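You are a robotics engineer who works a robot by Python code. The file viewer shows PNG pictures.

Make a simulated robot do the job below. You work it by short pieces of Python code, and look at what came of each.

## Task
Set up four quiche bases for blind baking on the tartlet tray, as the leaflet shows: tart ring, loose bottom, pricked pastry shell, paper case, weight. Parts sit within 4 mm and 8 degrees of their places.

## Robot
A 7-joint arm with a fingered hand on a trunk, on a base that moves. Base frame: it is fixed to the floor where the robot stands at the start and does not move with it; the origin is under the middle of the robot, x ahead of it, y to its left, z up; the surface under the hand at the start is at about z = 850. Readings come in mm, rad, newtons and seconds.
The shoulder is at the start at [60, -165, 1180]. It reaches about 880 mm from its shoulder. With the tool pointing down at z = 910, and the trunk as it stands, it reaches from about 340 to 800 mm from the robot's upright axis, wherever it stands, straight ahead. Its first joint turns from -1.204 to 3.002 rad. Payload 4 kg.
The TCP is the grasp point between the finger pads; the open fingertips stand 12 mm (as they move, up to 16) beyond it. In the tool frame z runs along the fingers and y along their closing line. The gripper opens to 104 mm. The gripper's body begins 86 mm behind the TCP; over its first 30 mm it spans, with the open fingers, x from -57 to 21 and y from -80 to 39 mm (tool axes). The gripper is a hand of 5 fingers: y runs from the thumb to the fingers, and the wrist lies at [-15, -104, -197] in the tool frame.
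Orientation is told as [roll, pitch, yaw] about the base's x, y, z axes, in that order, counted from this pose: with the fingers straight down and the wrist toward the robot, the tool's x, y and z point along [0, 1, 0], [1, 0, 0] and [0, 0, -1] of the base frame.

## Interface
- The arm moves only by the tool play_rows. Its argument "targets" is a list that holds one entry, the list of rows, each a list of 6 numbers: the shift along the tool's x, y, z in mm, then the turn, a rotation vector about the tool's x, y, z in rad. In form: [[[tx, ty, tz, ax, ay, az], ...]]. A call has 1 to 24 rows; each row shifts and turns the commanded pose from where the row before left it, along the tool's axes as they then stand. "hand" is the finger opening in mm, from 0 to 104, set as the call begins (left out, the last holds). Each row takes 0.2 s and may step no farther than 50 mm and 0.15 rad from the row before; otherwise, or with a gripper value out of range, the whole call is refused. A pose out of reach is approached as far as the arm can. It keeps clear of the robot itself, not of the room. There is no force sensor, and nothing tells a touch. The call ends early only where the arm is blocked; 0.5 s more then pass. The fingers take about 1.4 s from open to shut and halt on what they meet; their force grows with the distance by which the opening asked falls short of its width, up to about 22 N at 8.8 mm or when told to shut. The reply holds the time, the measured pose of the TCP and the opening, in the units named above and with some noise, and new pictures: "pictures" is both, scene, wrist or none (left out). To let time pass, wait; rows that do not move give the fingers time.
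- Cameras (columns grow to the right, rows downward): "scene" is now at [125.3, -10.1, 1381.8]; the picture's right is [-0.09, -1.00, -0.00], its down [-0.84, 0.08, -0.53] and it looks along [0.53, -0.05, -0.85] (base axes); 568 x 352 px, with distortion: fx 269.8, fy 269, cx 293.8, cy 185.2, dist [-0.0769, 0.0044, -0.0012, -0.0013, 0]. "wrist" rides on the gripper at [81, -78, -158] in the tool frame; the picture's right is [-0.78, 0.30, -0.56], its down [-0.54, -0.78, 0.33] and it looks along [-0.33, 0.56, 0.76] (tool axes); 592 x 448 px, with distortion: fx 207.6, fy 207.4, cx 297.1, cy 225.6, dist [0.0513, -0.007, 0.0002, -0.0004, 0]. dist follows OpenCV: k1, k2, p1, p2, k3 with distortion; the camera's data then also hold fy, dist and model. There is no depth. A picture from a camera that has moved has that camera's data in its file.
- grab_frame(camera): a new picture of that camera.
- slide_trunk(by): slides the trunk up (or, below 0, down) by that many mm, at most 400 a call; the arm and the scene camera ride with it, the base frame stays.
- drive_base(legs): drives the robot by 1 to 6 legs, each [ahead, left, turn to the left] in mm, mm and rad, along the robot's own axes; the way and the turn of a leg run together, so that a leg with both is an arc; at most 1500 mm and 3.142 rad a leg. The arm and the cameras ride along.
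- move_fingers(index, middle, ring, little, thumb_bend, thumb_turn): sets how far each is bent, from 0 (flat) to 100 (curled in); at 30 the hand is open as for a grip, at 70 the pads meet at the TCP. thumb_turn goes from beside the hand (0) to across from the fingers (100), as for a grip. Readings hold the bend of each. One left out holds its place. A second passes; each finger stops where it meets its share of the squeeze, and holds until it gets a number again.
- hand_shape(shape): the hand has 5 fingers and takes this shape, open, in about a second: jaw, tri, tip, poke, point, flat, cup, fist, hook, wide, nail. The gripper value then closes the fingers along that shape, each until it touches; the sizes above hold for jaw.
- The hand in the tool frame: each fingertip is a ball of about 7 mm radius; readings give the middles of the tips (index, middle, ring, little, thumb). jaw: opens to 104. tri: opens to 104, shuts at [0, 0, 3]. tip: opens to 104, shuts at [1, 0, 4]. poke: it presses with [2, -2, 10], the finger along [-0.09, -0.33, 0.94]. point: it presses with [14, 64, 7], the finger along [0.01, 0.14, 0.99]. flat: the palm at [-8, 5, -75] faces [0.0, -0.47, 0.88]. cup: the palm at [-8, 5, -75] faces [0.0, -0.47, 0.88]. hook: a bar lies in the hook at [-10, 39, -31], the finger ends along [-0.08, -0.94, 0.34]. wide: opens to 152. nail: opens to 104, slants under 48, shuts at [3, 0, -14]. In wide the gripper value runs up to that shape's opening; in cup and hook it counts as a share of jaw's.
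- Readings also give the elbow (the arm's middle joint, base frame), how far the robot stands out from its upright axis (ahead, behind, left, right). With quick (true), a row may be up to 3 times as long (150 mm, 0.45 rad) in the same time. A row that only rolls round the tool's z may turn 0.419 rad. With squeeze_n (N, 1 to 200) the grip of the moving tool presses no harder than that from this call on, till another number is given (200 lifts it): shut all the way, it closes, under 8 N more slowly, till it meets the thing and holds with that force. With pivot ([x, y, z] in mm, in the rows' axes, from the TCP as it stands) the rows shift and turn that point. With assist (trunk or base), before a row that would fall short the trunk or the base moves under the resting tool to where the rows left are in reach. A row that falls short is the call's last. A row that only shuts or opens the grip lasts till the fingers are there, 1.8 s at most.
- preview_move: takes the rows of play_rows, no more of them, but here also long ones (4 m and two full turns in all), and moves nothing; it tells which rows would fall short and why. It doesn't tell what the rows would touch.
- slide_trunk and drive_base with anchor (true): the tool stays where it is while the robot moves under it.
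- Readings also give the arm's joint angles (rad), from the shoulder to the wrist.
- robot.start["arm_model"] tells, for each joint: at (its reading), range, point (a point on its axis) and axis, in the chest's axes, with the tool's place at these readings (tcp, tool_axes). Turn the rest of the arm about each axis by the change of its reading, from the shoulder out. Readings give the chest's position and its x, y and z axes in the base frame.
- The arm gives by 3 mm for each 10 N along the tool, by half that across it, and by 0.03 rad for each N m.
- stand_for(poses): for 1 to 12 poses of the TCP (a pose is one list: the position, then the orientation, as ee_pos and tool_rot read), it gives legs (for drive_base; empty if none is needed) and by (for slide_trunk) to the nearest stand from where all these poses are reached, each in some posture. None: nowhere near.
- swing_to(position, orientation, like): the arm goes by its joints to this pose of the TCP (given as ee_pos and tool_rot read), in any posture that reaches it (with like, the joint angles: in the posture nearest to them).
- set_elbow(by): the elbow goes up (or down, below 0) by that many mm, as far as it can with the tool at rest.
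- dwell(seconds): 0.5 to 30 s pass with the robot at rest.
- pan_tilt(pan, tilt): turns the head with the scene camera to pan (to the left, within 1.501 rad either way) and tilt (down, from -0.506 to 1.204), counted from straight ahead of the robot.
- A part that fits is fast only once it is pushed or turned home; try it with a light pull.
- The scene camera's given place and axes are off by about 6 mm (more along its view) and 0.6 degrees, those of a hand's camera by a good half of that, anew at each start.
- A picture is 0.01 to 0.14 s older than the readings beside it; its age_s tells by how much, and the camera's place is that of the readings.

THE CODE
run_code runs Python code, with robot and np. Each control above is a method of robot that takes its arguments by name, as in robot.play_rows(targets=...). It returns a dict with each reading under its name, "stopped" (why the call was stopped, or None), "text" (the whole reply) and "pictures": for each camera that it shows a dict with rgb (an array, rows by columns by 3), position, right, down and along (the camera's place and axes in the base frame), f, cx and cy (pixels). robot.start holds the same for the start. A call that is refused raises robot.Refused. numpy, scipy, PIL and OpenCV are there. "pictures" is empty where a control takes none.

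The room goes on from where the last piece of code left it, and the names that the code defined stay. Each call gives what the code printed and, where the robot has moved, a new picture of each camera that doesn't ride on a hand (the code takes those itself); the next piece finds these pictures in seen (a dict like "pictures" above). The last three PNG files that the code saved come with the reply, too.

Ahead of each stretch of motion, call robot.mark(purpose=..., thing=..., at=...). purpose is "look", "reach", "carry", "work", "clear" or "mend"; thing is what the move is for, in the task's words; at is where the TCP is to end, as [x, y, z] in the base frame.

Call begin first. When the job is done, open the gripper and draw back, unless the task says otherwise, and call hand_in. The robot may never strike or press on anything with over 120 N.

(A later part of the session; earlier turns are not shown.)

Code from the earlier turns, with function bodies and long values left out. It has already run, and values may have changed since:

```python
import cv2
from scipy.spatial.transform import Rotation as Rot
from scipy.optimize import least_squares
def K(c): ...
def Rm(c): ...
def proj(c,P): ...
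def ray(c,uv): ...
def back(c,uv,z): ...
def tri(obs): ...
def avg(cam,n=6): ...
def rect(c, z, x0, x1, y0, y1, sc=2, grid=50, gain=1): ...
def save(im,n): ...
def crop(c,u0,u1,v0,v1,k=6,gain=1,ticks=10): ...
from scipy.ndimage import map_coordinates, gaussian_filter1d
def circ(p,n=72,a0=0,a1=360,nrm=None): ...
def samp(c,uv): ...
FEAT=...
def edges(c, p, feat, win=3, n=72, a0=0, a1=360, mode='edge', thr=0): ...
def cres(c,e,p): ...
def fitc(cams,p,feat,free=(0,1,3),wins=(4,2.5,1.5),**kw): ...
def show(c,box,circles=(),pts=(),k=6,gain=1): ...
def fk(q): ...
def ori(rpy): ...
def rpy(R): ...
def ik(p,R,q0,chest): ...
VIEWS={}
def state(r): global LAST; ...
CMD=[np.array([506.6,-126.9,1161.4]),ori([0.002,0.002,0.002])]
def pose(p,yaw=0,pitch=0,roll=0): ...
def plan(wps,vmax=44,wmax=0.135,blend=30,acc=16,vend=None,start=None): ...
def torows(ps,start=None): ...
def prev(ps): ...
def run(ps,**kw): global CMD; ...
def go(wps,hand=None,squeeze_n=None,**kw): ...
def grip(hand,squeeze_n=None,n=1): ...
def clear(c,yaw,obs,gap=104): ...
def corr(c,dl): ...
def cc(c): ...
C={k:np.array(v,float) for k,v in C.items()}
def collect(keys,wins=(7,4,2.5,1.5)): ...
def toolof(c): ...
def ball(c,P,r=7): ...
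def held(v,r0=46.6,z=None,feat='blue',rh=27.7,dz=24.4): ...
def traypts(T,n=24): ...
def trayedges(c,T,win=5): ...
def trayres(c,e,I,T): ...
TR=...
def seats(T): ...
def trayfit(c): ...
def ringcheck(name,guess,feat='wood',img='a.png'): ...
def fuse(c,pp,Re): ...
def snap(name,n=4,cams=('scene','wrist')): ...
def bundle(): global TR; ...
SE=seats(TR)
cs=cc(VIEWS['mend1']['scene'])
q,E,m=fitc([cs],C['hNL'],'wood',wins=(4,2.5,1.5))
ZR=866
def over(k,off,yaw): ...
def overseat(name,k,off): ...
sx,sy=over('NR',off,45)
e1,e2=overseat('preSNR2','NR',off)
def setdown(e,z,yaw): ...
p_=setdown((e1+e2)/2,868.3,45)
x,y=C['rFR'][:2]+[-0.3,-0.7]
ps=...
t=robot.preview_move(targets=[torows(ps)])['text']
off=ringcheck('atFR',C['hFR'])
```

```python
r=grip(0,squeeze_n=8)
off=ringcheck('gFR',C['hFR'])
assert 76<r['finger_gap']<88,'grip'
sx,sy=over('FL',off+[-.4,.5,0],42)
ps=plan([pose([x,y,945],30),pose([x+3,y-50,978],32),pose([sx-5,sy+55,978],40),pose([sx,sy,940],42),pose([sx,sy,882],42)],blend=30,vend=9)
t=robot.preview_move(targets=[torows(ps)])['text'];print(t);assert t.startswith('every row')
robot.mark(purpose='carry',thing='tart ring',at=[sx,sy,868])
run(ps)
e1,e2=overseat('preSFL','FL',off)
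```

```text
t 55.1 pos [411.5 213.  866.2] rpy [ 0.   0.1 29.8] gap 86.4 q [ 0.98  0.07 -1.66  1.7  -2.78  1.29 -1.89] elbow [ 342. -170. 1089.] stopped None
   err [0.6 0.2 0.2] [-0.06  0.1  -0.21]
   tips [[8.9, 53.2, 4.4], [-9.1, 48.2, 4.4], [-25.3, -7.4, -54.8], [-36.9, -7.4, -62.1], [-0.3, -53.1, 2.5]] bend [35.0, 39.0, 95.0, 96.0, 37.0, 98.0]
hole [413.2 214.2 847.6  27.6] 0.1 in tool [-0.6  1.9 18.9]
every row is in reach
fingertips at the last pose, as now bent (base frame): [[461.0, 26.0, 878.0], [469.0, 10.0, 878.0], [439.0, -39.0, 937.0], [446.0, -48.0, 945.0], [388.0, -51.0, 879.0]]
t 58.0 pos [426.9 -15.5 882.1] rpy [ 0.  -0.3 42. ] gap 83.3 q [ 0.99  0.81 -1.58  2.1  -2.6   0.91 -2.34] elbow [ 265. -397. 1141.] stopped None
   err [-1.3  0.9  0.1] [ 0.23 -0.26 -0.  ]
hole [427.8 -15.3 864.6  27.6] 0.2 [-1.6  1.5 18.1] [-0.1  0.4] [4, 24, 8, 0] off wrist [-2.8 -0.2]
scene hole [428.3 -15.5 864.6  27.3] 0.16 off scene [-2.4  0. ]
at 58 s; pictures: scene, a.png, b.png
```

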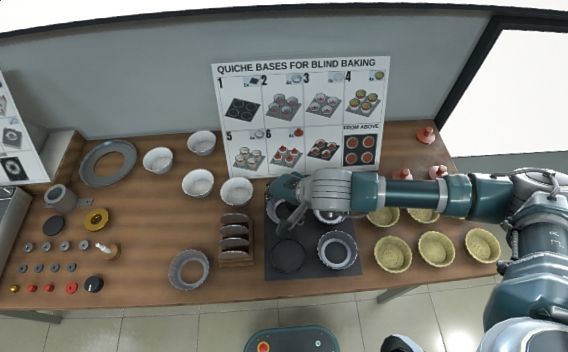

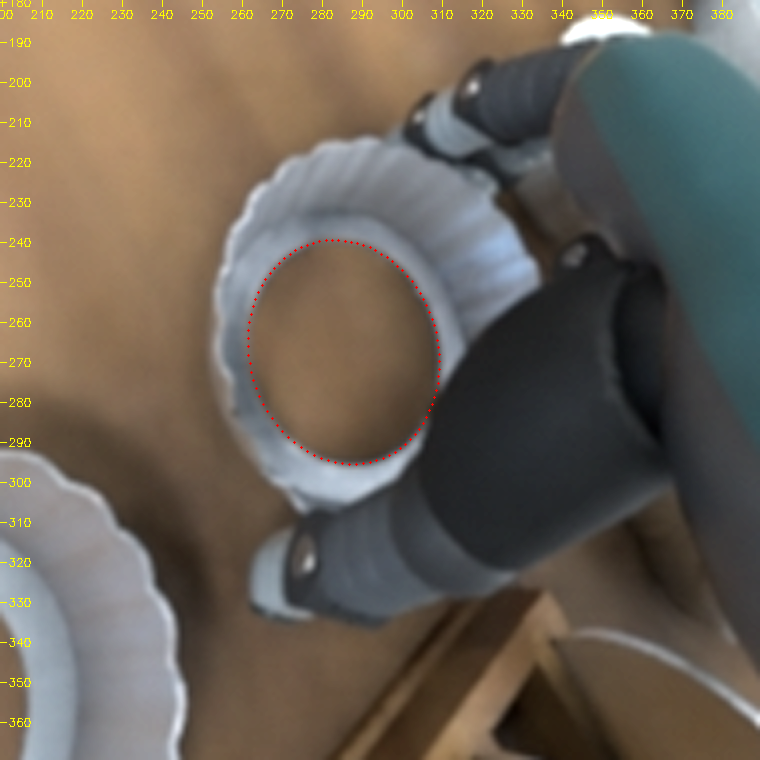

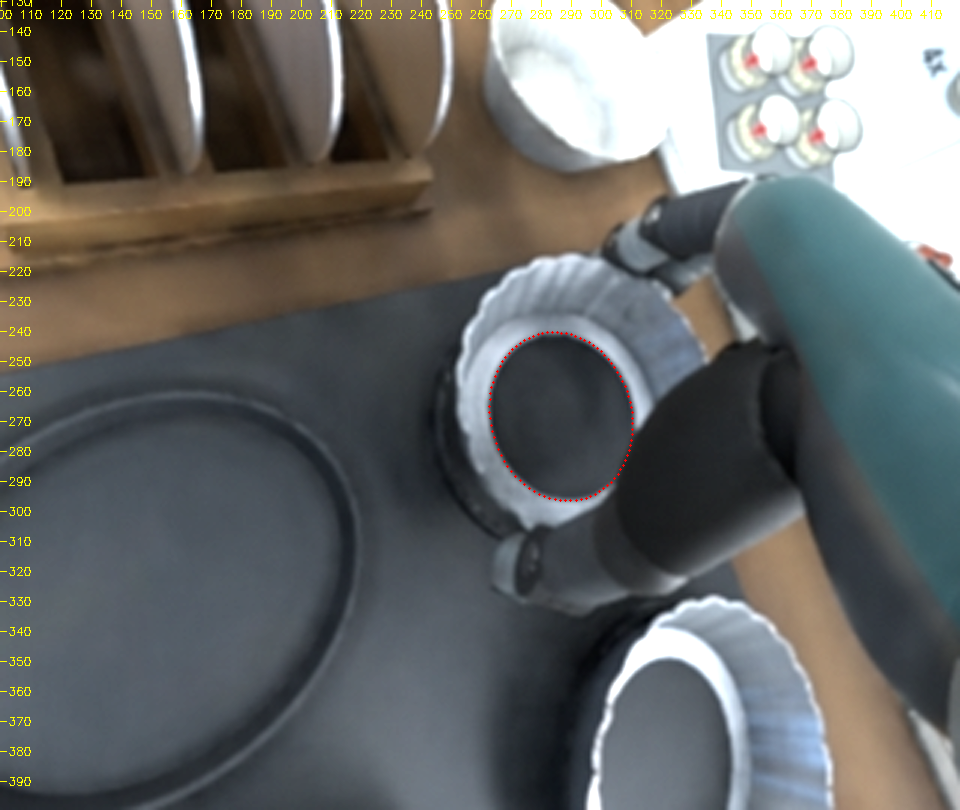

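```python
p_=setdown((e1+e2)/2*0.9,867.7,42)
robot.mark(purpose='clear',thing='tart ring',at=[p_[0],p_[1],930])
grip(104,squeeze_n=200)
x,y=C['rNR'][:2]+[-0.3,-0.7]
ps=plan([pose([p_[0],p_[1],950],42),pose([400,40,975],40),pose([x+15,y-25,972],32),pose([x,y,940],30),pose([x,y,ZR],30)],blend=30,vend=6)
t=robot.preview_move(targets=[torows(ps)])['text'];print(t);assert t.startswith('every row')
v=snap('relFL',3)
robot.mark(purpose='reach',thing='tart ring',at=[x,y,ZR])
run(ps)
off=ringcheck('atNR',C['hNR'])
p,R,c=held(v);q,E,m=fitc([c],[*SE['FL'],850,27.6],'dark',free=(0,1,2),wins=(3,2,1.5));print('FL after release',q.round(1),SE['FL'],trayfit(c))
```

```text
t 58.8 pos [428.8 -15.2 869.2] rpy [-0.1 -0.3 41.9] gap 83.3 q [ 0.97  0.8  -1.59  2.06 -2.62  0.88 -2.34] elbow [ 267. -393. 1139.] stopped None
   err [-1.7  1.1  1.5] [ 0.19 -0.29 -0.12]
t 60.5 pos [429.2 -15.6 867.8] rpy [-0.2 -0.3 41.9] gap 101.8 q [ 0.97  0.8  -1.59  2.06 -2.62  0.88 -2.34] elbow [ 265. -393. 1135.] stopped None
   err [-1.3  0.7  0.1] [ 0.1  -0.37 -0.12]
   tips [[8.6, 57.4, 3.1], [-9.0, 58.8, 3.8], [-25.1, -7.4, -57.3], [-37.1, -6.7, -63.1], [-0.5, -58.9, 2.1]] bend [30.0, 30.0, 96.0, 97.0, 30.0, 97.0]
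every row is in reach
fingertips at the last pose, as now bent (base frame): [[341.0, 250.0, 863.0], [351.0, 235.0, 862.0], [301.0, 189.0, 923.0], [307.0, 178.0, 929.0], [244.0, 184.0, 864.0]]
t 63.6 pos [295.  212.7 867.3] rpy [-0.3  0.2 29.9] gap 101.9 q [ 0.99 -0.01 -1.88  1.92 -2.86  1.51 -1.59] elbow [ 341. -142. 1090.] stopped None
   err [-0.7 -0.   1.3] [-0.33  0.01 -0.09]
hole [295.7 213.3 846.8  27.6] 0.1 in tool [-0.7  1.2 19.9]
FL after release [430.1 -15.2 850.1  27.6] [430.66502928 -15.48779732] (array([-0.15961327,  0.3471878 ]), [4, 22, 0, 0])
at 64 s; pictures: scene, a.png
```

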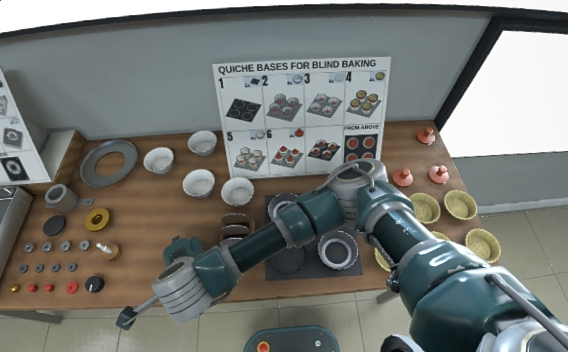

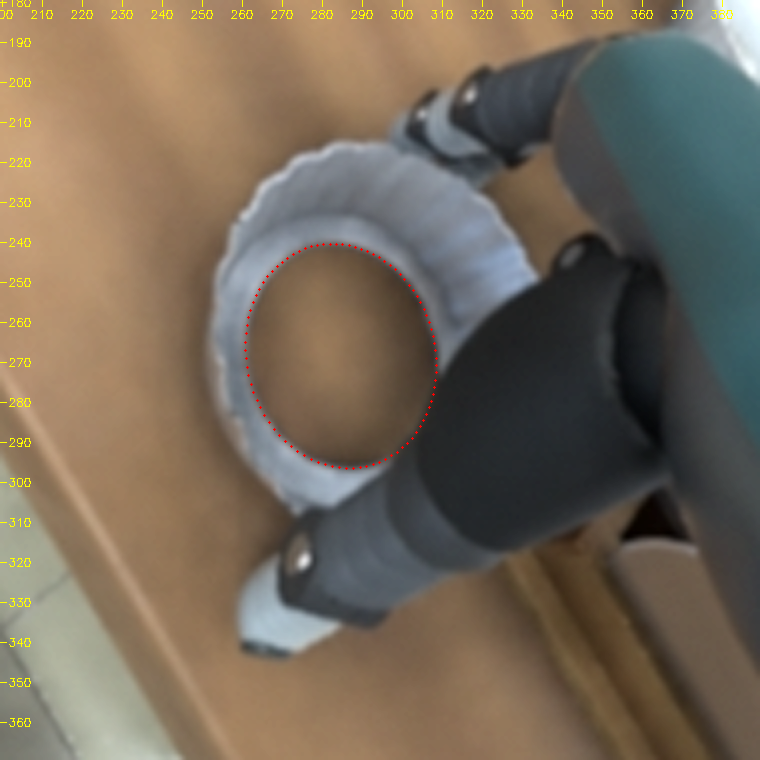

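```python
r=grip(0,squeeze_n=8)
off=ringcheck('gNR',C['hNR'])
assert 76<r['finger_gap']<88.5,'grip'
sx,sy=over('NL',off+[-.4,.3,0],44)+[1.2,-.7]
ps=plan([pose([x,y,940],30),pose([x+15,y-35,972],32),pose([335,20,968],42),pose([sx,sy,925],44),pose([sx,sy,882],44)],blend=28,vend=9)
t=robot.preview_move(targets=[torows(ps)])['text'];print(t);assert t.startswith('every row')
print(np.array([p_[0] for p_ in ps]).round())
robot.mark(purpose='carry',thing='tart ring',at=[sx,sy,868])
run(ps)
e1,e2=overseat('preSNL','NL',off)
```

```text
t 64.5 pos [295.  212.8 867.6] rpy [-0.3  0.2 29.9] gap 87.4 q [ 1.   -0.01 -1.88  1.92 -2.86  1.51 -1.59] elbow [ 342. -140. 1092.] stopped None
   err [-0.7  0.1  1.6] [-0.33  0.01 -0.09]
   tips [[8.6, 52.0, 4.3], [-9.4, 48.4, 3.9], [-24.6, -7.6, -56.1], [-36.0, -8.0, -61.9], [0.3, -54.0, 1.7]] bend [36.0, 38.0, 95.0, 96.0, 36.0, 98.0]
hole [296.  213.2 846.9  27.6] 0.1 in tool [-0.9  1.3 20.1]
every row is in reach
fingertips at the last pose, as now bent (base frame): [[347.0, 30.0, 878.0], [358.0, 14.0, 878.0], [328.0, -36.0, 938.0], [335.0, -44.0, 944.0], [277.0, -50.0, 880.0]]
[[296. 213. 881.]
 [296. 213. 911.]
 [300. 203. 949.]
 [311. 170. 971.]
 [318. 130. 971.]
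 [324.  89. 970.]
 [331.  49. 969.]
 [330.  11. 957.]
 [320.  -8. 931.]
 [317. -14. 907.]
 [317. -14. 890.]
 [317. -14. 882.]]
t 67.6 pos [320.1 -12.8 881.7] rpy [ 0.1 -0.2 43.9] gap 82.6 q [ 0.74  0.87 -1.53  2.37 -2.86  1.08 -2.27] elbow [ 219. -413. 1106.] stopped None
   err [ 3.1  1.1 -0.3] [ 0.16 -0.08 -0.11]
hole [320.4 -13.7 863.8  27.6] 0.2 [-1.5  0.8 18.3] [-0.3 -0.1] [0, 12, 18, 6] off wrist [ 2.8 -0.5]
scene hole [320.7 -13.8 863.8  27.6] 0.16 off scene [ 2.8 -0.7]
at 68 s; pictures: scene, a.png, b.png
```

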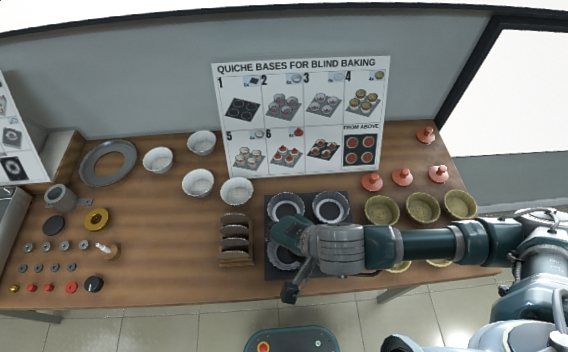

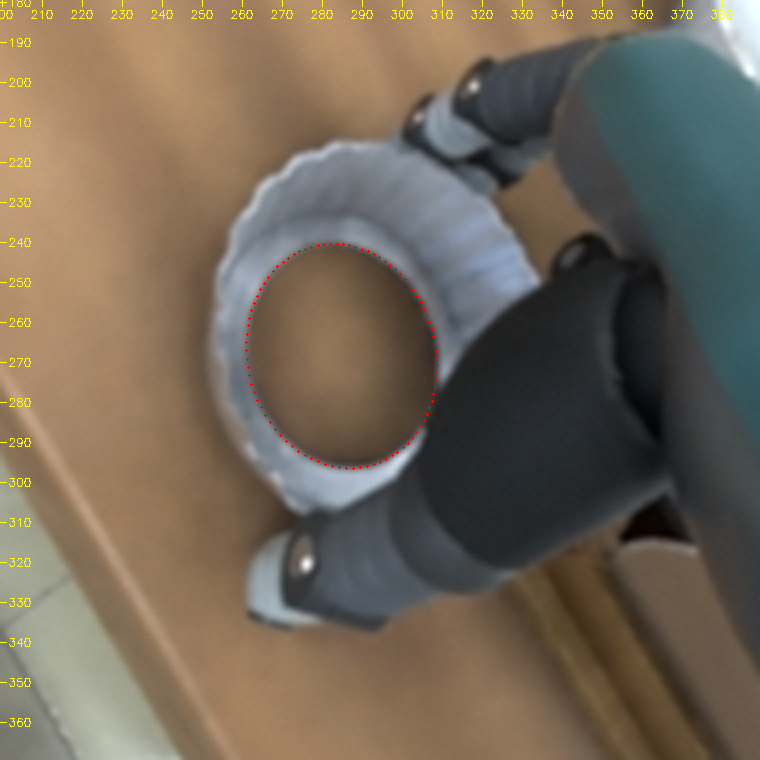

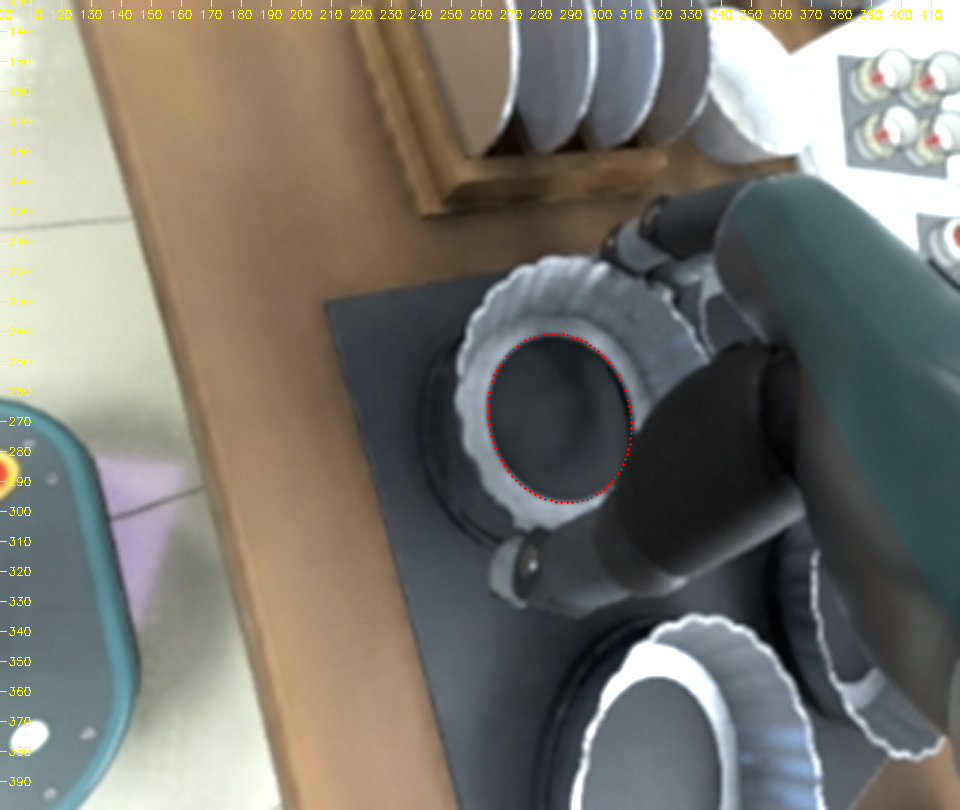

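```python
p_=setdown((e1+e2)/2*0.75,868.3,44)
robot.mark(purpose='clear',thing='tart ring',at=[p_[0],p_[1],930])
grip(104,squeeze_n=200)
overseat('relNL','NL',[-1,0,18.3])
def dcirc(D,n=60,a0=0,a1=360):
    # D: x,y,z,r,lean,yaw ; upright disc, normal about +x
    R=Rot.from_euler('yz',[D[4],D[5]]).as_matrix();t=np.radians(np.linspace(a0,a1,n))
    return D[:3]+(np.stack([0*t,np.sin(t),np.cos(t)],1)*D[3])@R.T
save(crop(VIEWS['preSFL']['wrist'],60,280,0,220,5,gain=1.2),'a.png')
save(crop(VIEWS['preSNL']['wrist'],200,360,70,215,7,gain=1.2),'b.png')
save(crop(VIEWS['way1']['wrist'],65,225,260,405,7,gain=1.2),'c.png')
```

```text
t 68.5 pos [314.9 -12.3 870. ] rpy [ 0.  -0.2 43.8] gap 82.8 q [ 0.36  0.82 -1.18  2.34 -2.86  1.12 -2.53] elbow [ 158. -400. 1052.] stopped None
   err [-0.   1.1  1.7] [ 0.12 -0.12 -0.23]
t 70.0 pos [315.9 -12.9 870.2] rpy [ 0.  -0.1 43.8] gap 95.8 q [ 0.36  0.81 -1.18  2.34 -2.87  1.12 -2.53] elbow [ 158. -400. 1052.] stopped None
   err [1.  0.5 1.9] [ 0.04 -0.04 -0.23]
   tips [[9.4, 55.4, 4.5], [-8.6, 59.1, 4.6], [-24.7, -7.6, -55.7], [-37.1, -7.3, -63.9], [0.4, -59.7, 1.1]] bend [31.0, 30.0, 96.0, 97.0, 35.0, 97.0]
hole [316.8 -14.5 851.1  27.6] 0.1 [-2.  -0.6 18.3] [ 0.  -0.6] [0, 11, 18, 6] off wrist [-1.1 -0.9]
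scene hole [317.1 -14.5 851.1  28. ] 0.17 off scene [-0.8 -1.4]
at 71 s; pictures: scene, a.png, b.png, c.png
```

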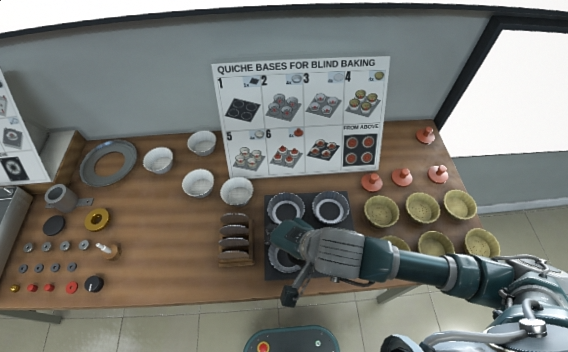

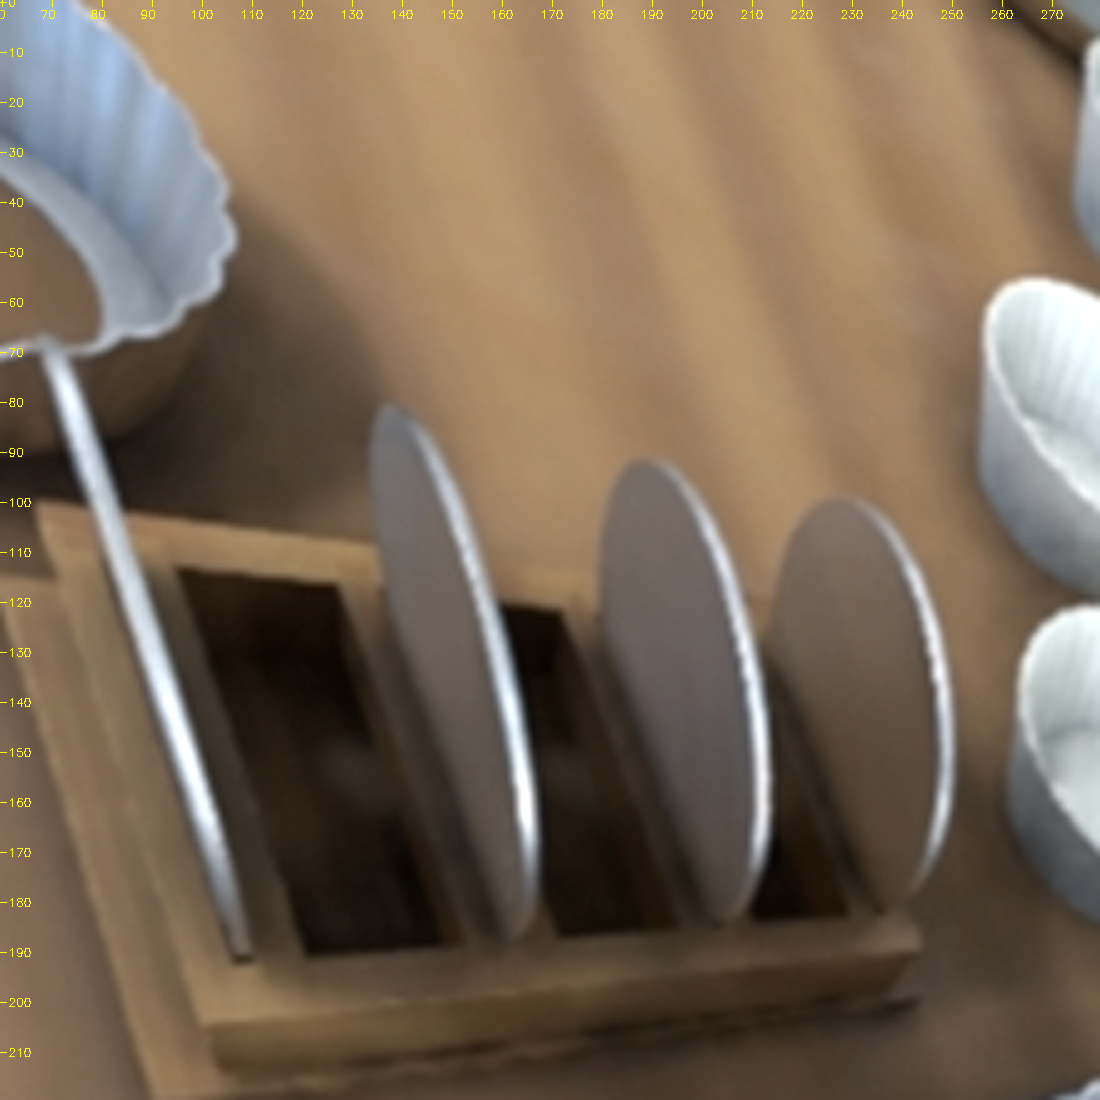

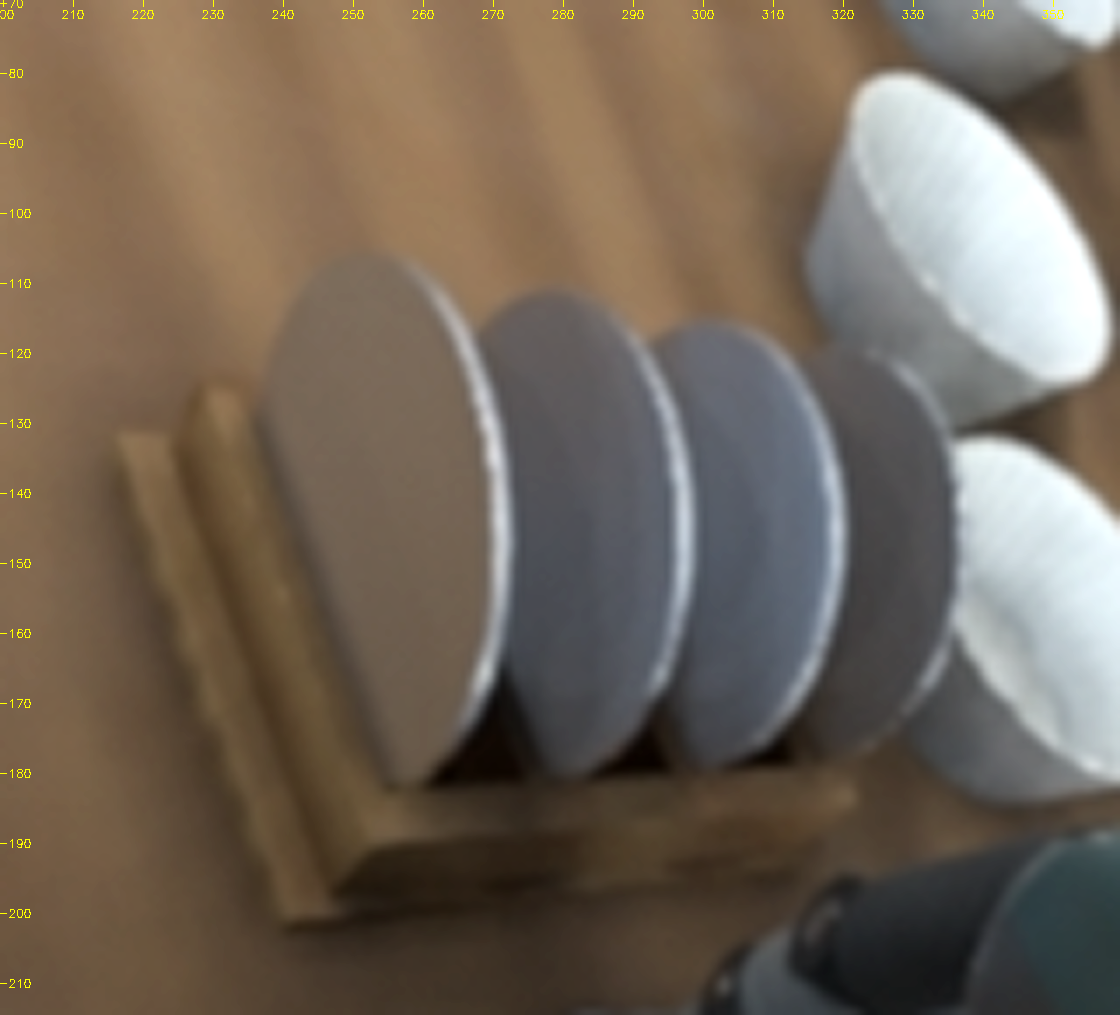

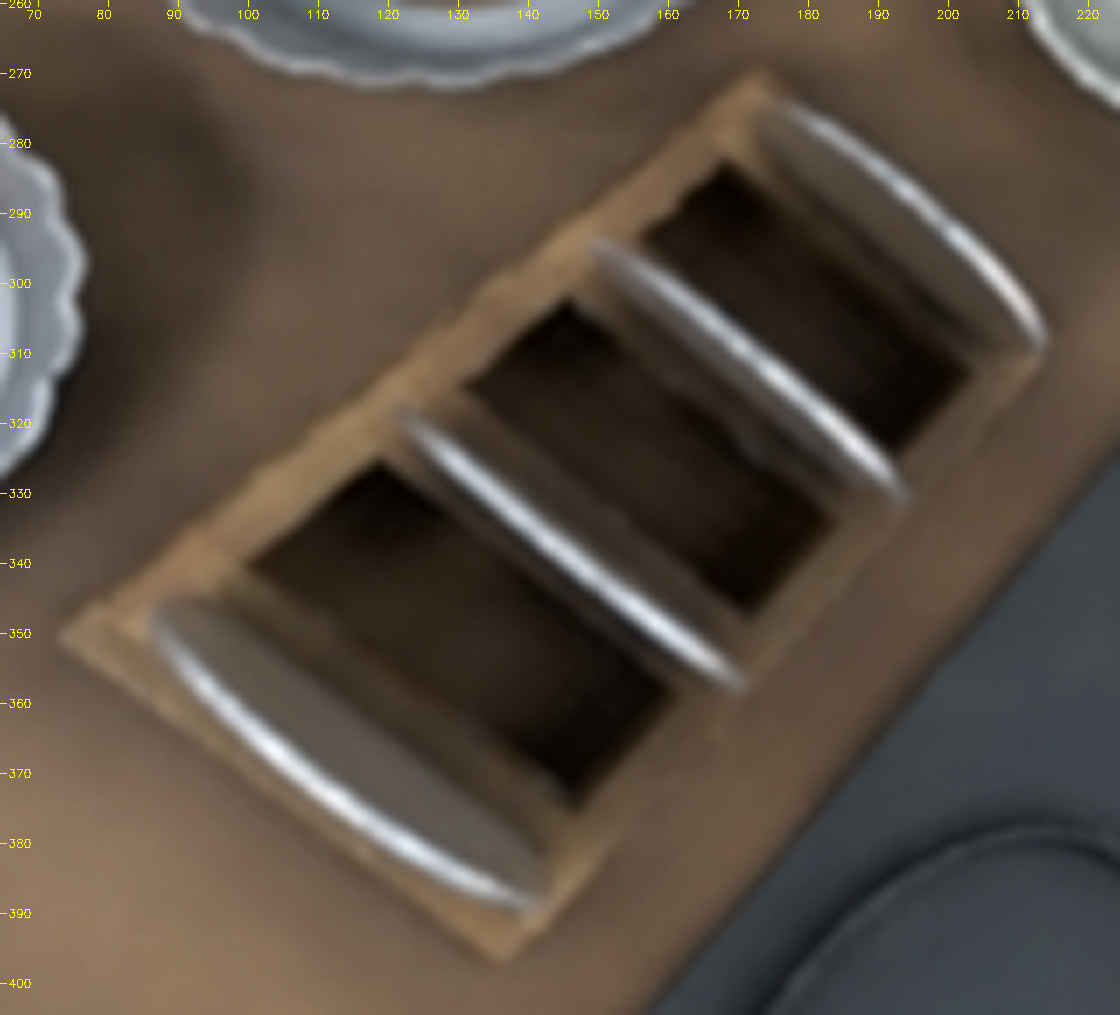

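```python
def dedges(c,D,win,a0=-55,a1=55,n=30,mode='ridge',feat='B'):
    uv=proj(c,dcirc(D,n,a0,a1));t=proj(c,dcirc(D,n,a0+.5,a1+.5))-uv;nr=np.stack([t[:,1],-t[:,0]],1);nr/=np.linalg.norm(nr,axis=1,keepdims=True)
    s=np.arange(-win,win+.01,.1);f=gaussian_filter1d(FEAT[feat](samp(c,uv[:,None]+s[None,:,None]*nr[:,None])),4,axis=1);i=f.argmax(1);ok=(i>0)&(i<len(s)-1)
    return (uv+s[i][:,None]*nr)[ok]
def dres(c,e,D,a0=-100,a1=100):
    uv=proj(c,dcirc(D,200,a0,a1));j=np.linalg.norm(e[:,None]-uv[None,:-1],axis=2).argmin(1);t=uv[j+1]-uv[j];t/=np.linalg.norm(t,axis=1,keepdims=True)
    return (e-uv[j])[:,0]*t[:,1]-(e-uv[j])[:,1]*t[:,0]
keys=[('start','scene'),('up','scene'),('way1','wrist'),('preSFL','wrist'),('preSNL','wrist')];cams=[cc(VIEWS[a][b]) for a,b in keys]
man={('start','scene'):[(223,234.3),(223.5,219),(224,204.8),(224.5,191.8)],('way1','wrist'):[(112,373),(148,341),(174,312),(198,290)],('preSFL','wrist'):[(92,140),(161.5,138),(210,138),(248,138)],('preSNL','wrist'):[(271,142),(297,142),(319,142),(336,142)]}
DS=[]
for i in range(4):
    r=least_squares(lambda x:np.concatenate([dres(cc(VIEWS[k[0]][k[1]]),np.array([m[i]]),np.r_[x[0],110,x[1],34.5,0,0]) for k,m in man.items()]),[322+31*i,885])
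    D=np.r_[r.x[0],110,r.x[1],34.5,0,0]
    for win in (3,2,2):
        EE=[dedges(c_,D,win) for c_ in cams]
        r=least_squares(lambda D:np.r_[np.concatenate([dres(c_,e,D) for c_,e in zip(cams,EE)]),D[4]*5],D,loss='cauchy',f_scale=.4);D=r.x
    DS.append(D);print(D[:4].round(1),np.degrees(D[4:]).round(1),'top',dcirc(D,1,0,0).round(1),np.median(abs(r.fun)).round(2))
save(show(cams[3],(60,280,40,220),[dcirc(D) for D in DS],k=5,gain=1.2),'a.png')
save(show(cams[4],(200,360,90,215),[dcirc(D) for D in DS],k=6,gain=1.2),'b.png')
save(show(cams[0],(195,260,180,260),[dcirc(D) for D in DS],k=10,gain=1.2),'c.png')
```

```text
[314.5 109.  885.2  34.4] [-0.1 -0.3] top [[314.5 109.  919.6]] 0.2
[345.4 109.  887.7  31.6] [-1.4  0.1] top [[344.6 109.  919.3]] 0.18
[374.4 110.3 882.7  35.9] [0.7 0.4] top [[374.8 110.3 918.6]] 0.19
[406.2 111.3 887.7  31.5] [-2.8  0.8] top [[404.7 111.3 919.1]] 0.1
at 71 s; pictures: a.png, b.png, c.png
```

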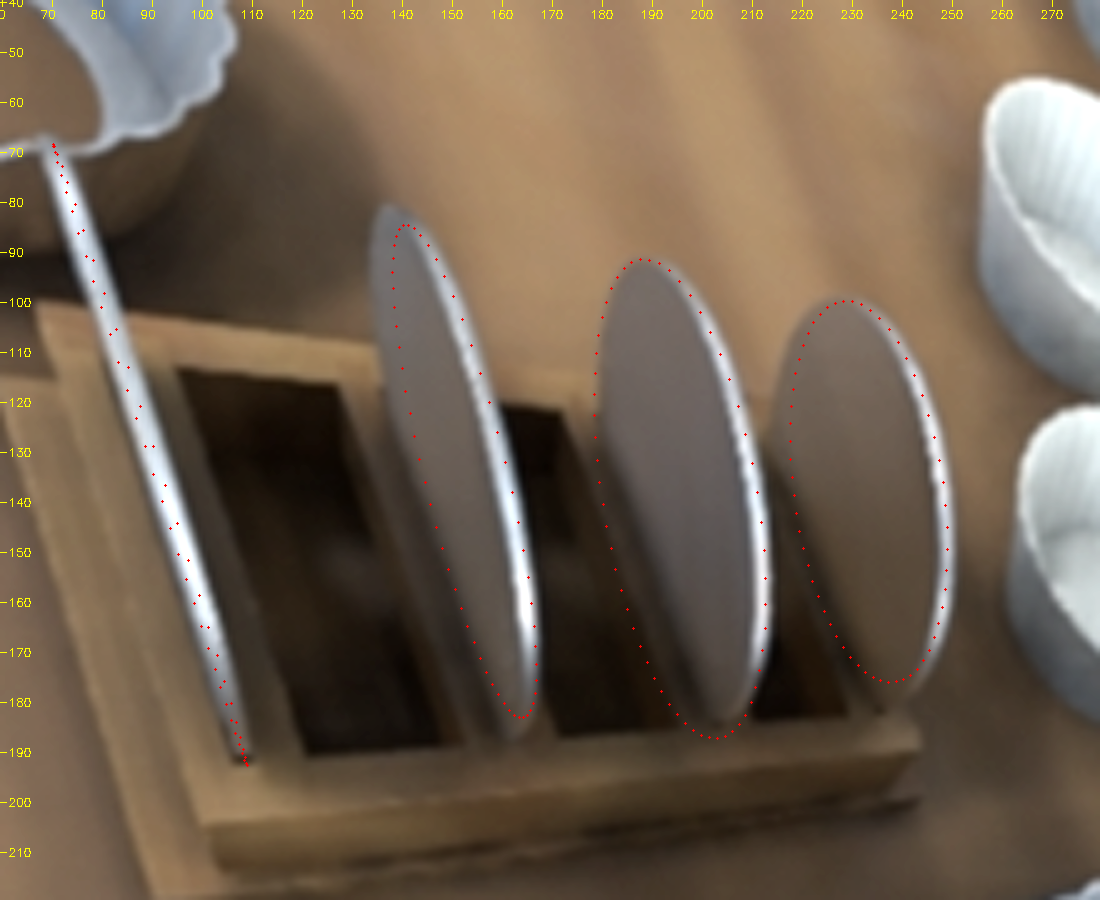

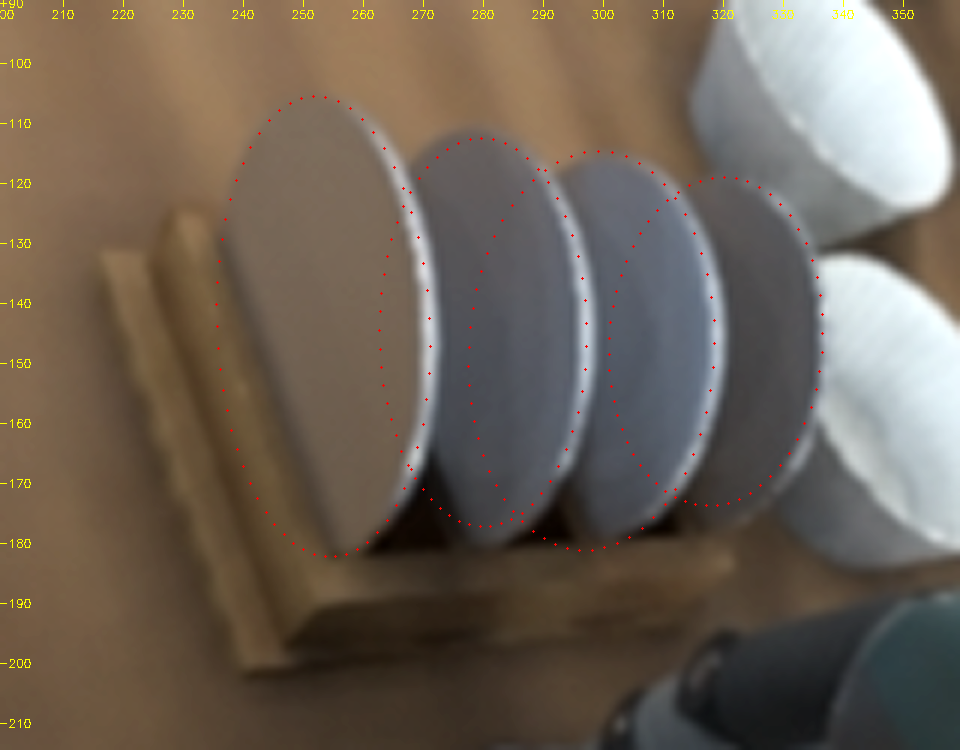

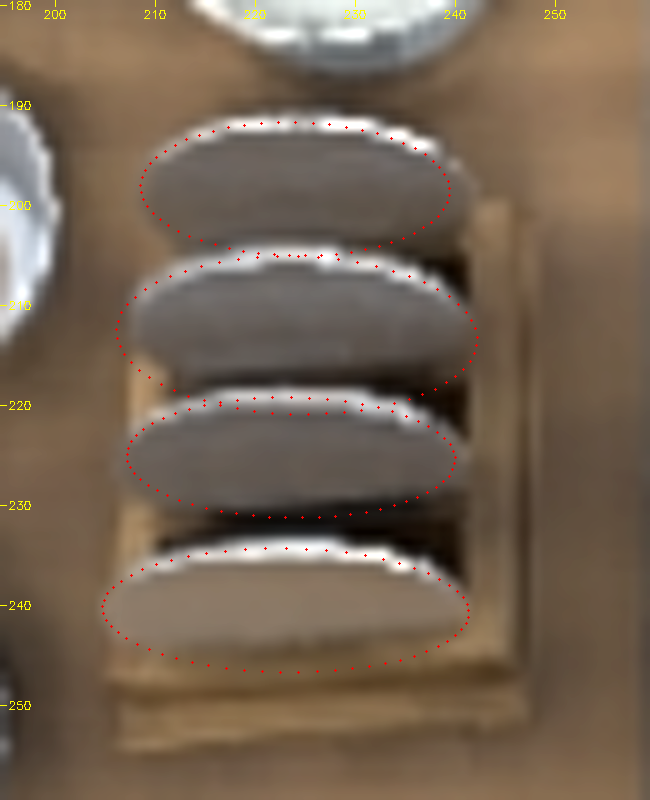

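```python
def toolrect(v,xp,y0=-80,y1=80,z0=-100,z1=25,sc=6,gain=2,cam='wrist'):
    p,R,c=held(v); c=cc(v[cam])
    Z,Y=np.meshgrid(z0+(np.arange(int((z1-z0)*sc))+.5)/sc,y0+(np.arange(int((y1-y0)*sc))+.5)/sc,indexing='ij')
    P=p+np.stack([np.full(Y.size,xp),Y.ravel(),Z.ravel()],1)@R.T;uv=proj(c,P).astype(np.float32)
    im=cv2.remap(c['rgb'],uv[:,0].reshape(Y.shape),uv[:,1].reshape(Y.shape),cv2.INTER_CUBIC);im=np.clip(im*float(gain),0,255).astype(np.uint8)
    for y in range(y0,y1,10):
        cv2.putText(im,str(y),((y-y0)*sc-8,12),0,.4,(255,255,0),1)
        for z in range(z0,z1,10): cv2.drawMarker(im,((y-y0)*sc,(z-z0)*sc),(0,255,255),cv2.MARKER_CROSS,5,1)
    for z in range(z0,z1,10): cv2.putText(im,str(z),(0,(z-z0)*sc+4),0,.4,(255,255,0),1)
    return im
save(toolrect(VIEWS['preSNR'],14),'a.png');save(toolrect(VIEWS['preSNR'],7),'b.png')
save(crop(VIEWS['preSNR']['wrist'],260,380,185,320,8,gain=2.2),'c.png')
```

```text
at 71 s; pictures: a.png, b.png, c.png
```

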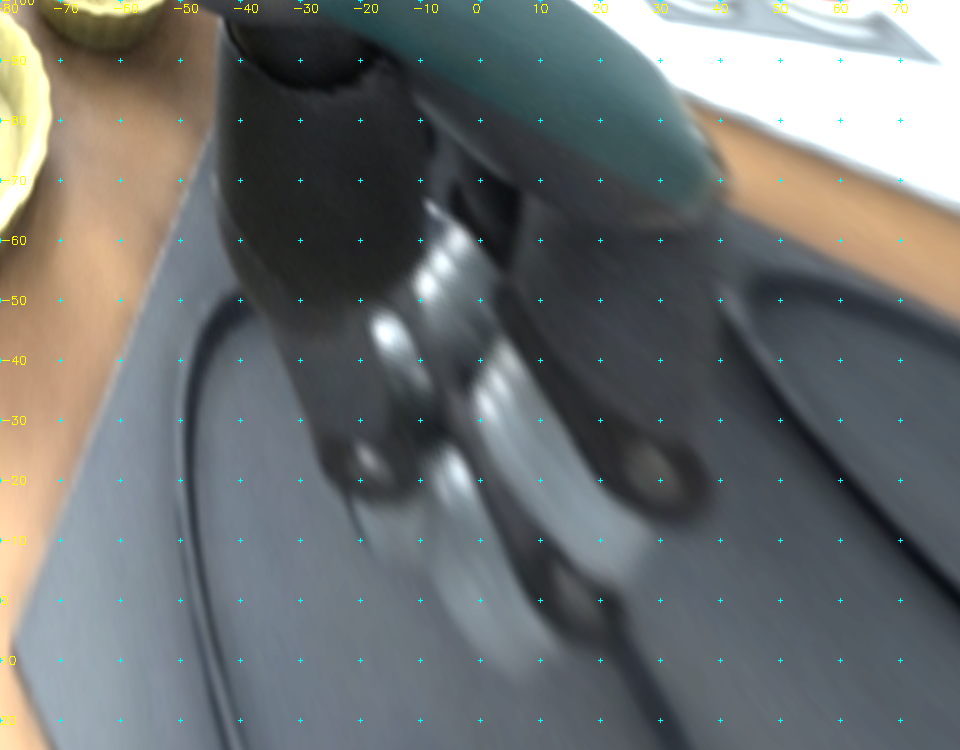

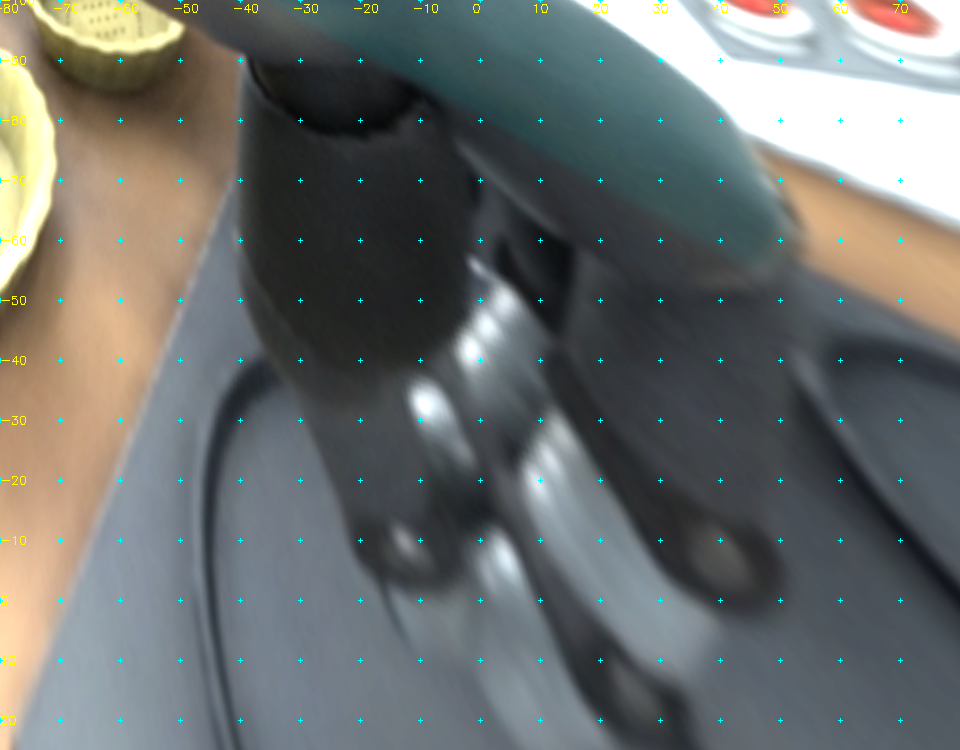

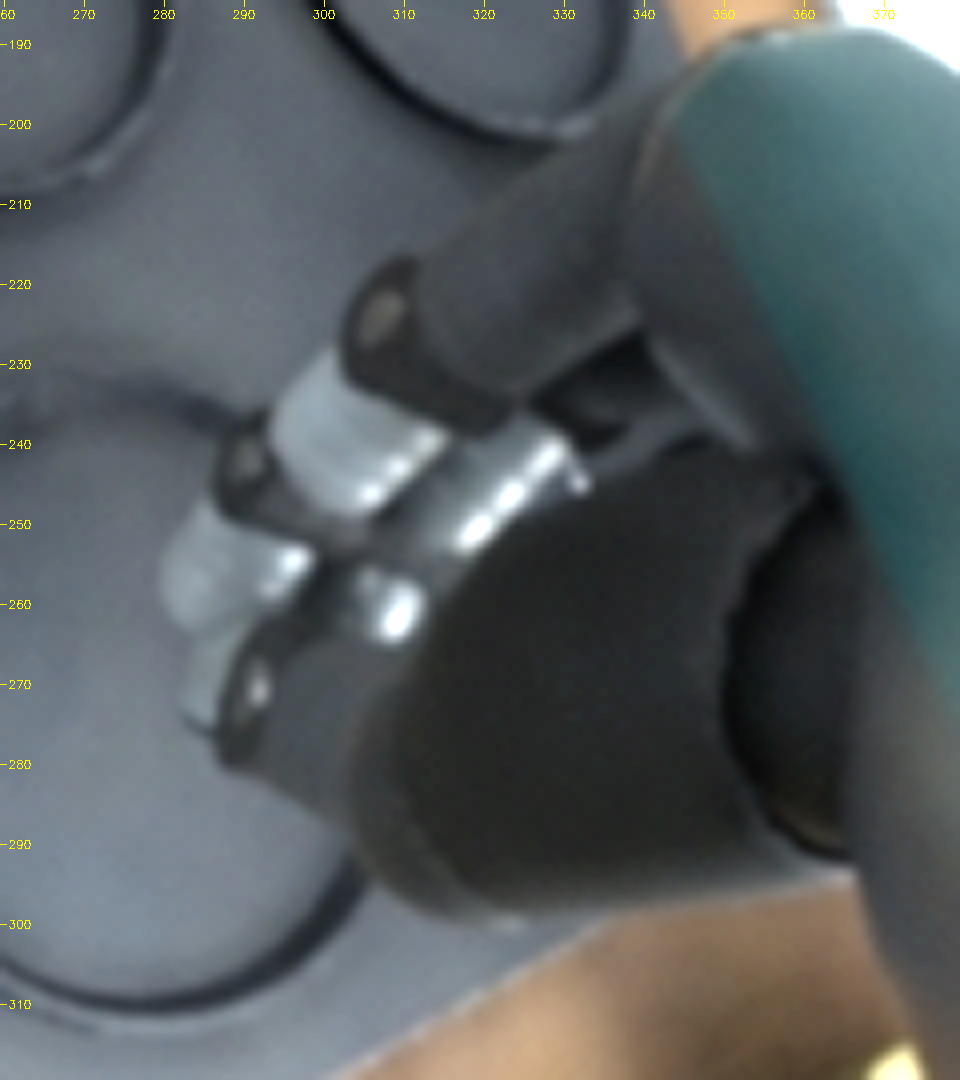

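```python
DX=[314.5,344.6,374.7,404.7];DY=[109,109.3,109.8,110.2];ZD=910.5
def laypose(k,th=45,yaw=0,u0=-33,h=2.0,edge=np.array([0,0,60.0])):
    R=ori(np.radians([0,th,yaw]));u=np.array([np.cos(np.radians(yaw)),np.sin(np.radians(yaw)),0])
    return np.r_[RC[k],850.0+h]+u*u0-R@edge,R
RC={k:v.copy() for k,v in SE.items()}
a=plan([pose([CMD[0][0],CMD[0][1],905],44)],vmax=25,acc=14)
b=plan([pose([322,15,945],35),pose([DX[0]-1.5,DY[0],958],0),pose([DX[0]-1.5,DY[0],938],0)],start=a[-1],blend=20,vend=10)
t=robot.preview_move(targets=[torows(a+b)])['text'];print(t);assert t.startswith('every row')
lp=laypose('NR');print(lp[0])
seq=[b[-1],pose([DX[0],DY[0],ZD],0),pose([DX[0],DY[0],960],0),pose([DX[0]+10,20,960],0,10),(lp[0]+[0,0,40],lp[1]),lp]
print(robot.preview_move(targets=[torows(a[-1:]+b[::2]+seq)])['text'])
robot.mark(purpose='clear',thing='tart ring',at=list(a[-1][0]))
run(a)
robot.mark(purpose='reach',thing='loose bottom',at=[DX[0]-1.5,DY[0],ZD])
r=run(b,hand=15);print(r['fingertips'],r['bend'])
v=snap('preD0',4);p,R,c=held(v)
for D,x_,y_ in zip(DS,DX,DY): D[:]=[x_,y_,885,34.3,0,0]
tips=[p+R@np.array(t) for t in LAST['fingertips']]
save(show(c,(160,380,170,370),[dcirc(D) for D in DS]+[ball(c,t) for t in tips],k=5,gain=1.5),'a.png')
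save(toolrect(v,17),'b.png')
```

```text
every row is in reach
fingertips at the last pose, as now bent (base frame): [[369.0, 119.0, 935.0], [371.0, 101.0, 934.0], [305.0, 85.0, 994.0], [304.0, 74.0, 1000.0], [253.0, 110.0, 937.0]]
[ 324.86192313 -125.80479207  894.42640687]
every row is in reach
fingertips at the last pose, as now bent (base frame): [[362.0, -116.0, 853.0], [363.0, -134.0, 850.0], [358.0, -150.0, 940.0], [362.0, -161.0, 945.0], [281.0, -125.0, 936.0]]
t 74.3 pos [316.  -12.2 905.5] rpy [-0.1 -0.1 43.8] gap 95.8 q [ 0.42  0.82 -1.15  2.43 -2.8   1.22 -2.52] elbow [ 169. -402. 1060.] stopped None
   err [1.1 1.2 0.5] [-0.04 -0.12 -0.23]
t 77.0 pos [313.3 111.1 936.9] rpy [-0.2 -0.1 -0.2] gap 15.4 q [ 1.04  0.12 -1.75  2.21 -2.74  1.99 -1.22] elbow [ 348. -189. 1103.] stopped None
   err [ 0.3  2.1 -1.1] [-0.17 -0.06 -0.23]
[[7.9, 15.1, 4.1], [-8.5, 15.1, 3.8], [-24.6, -6.8, -55.7], [-35.9, -8.0, -61.8], [0.3, -15.9, 3.1]] [64.0, 64.0, 95.0, 96.0, 64.0, 100.0]
at 77 s; pictures: scene, a.png, b.png
```

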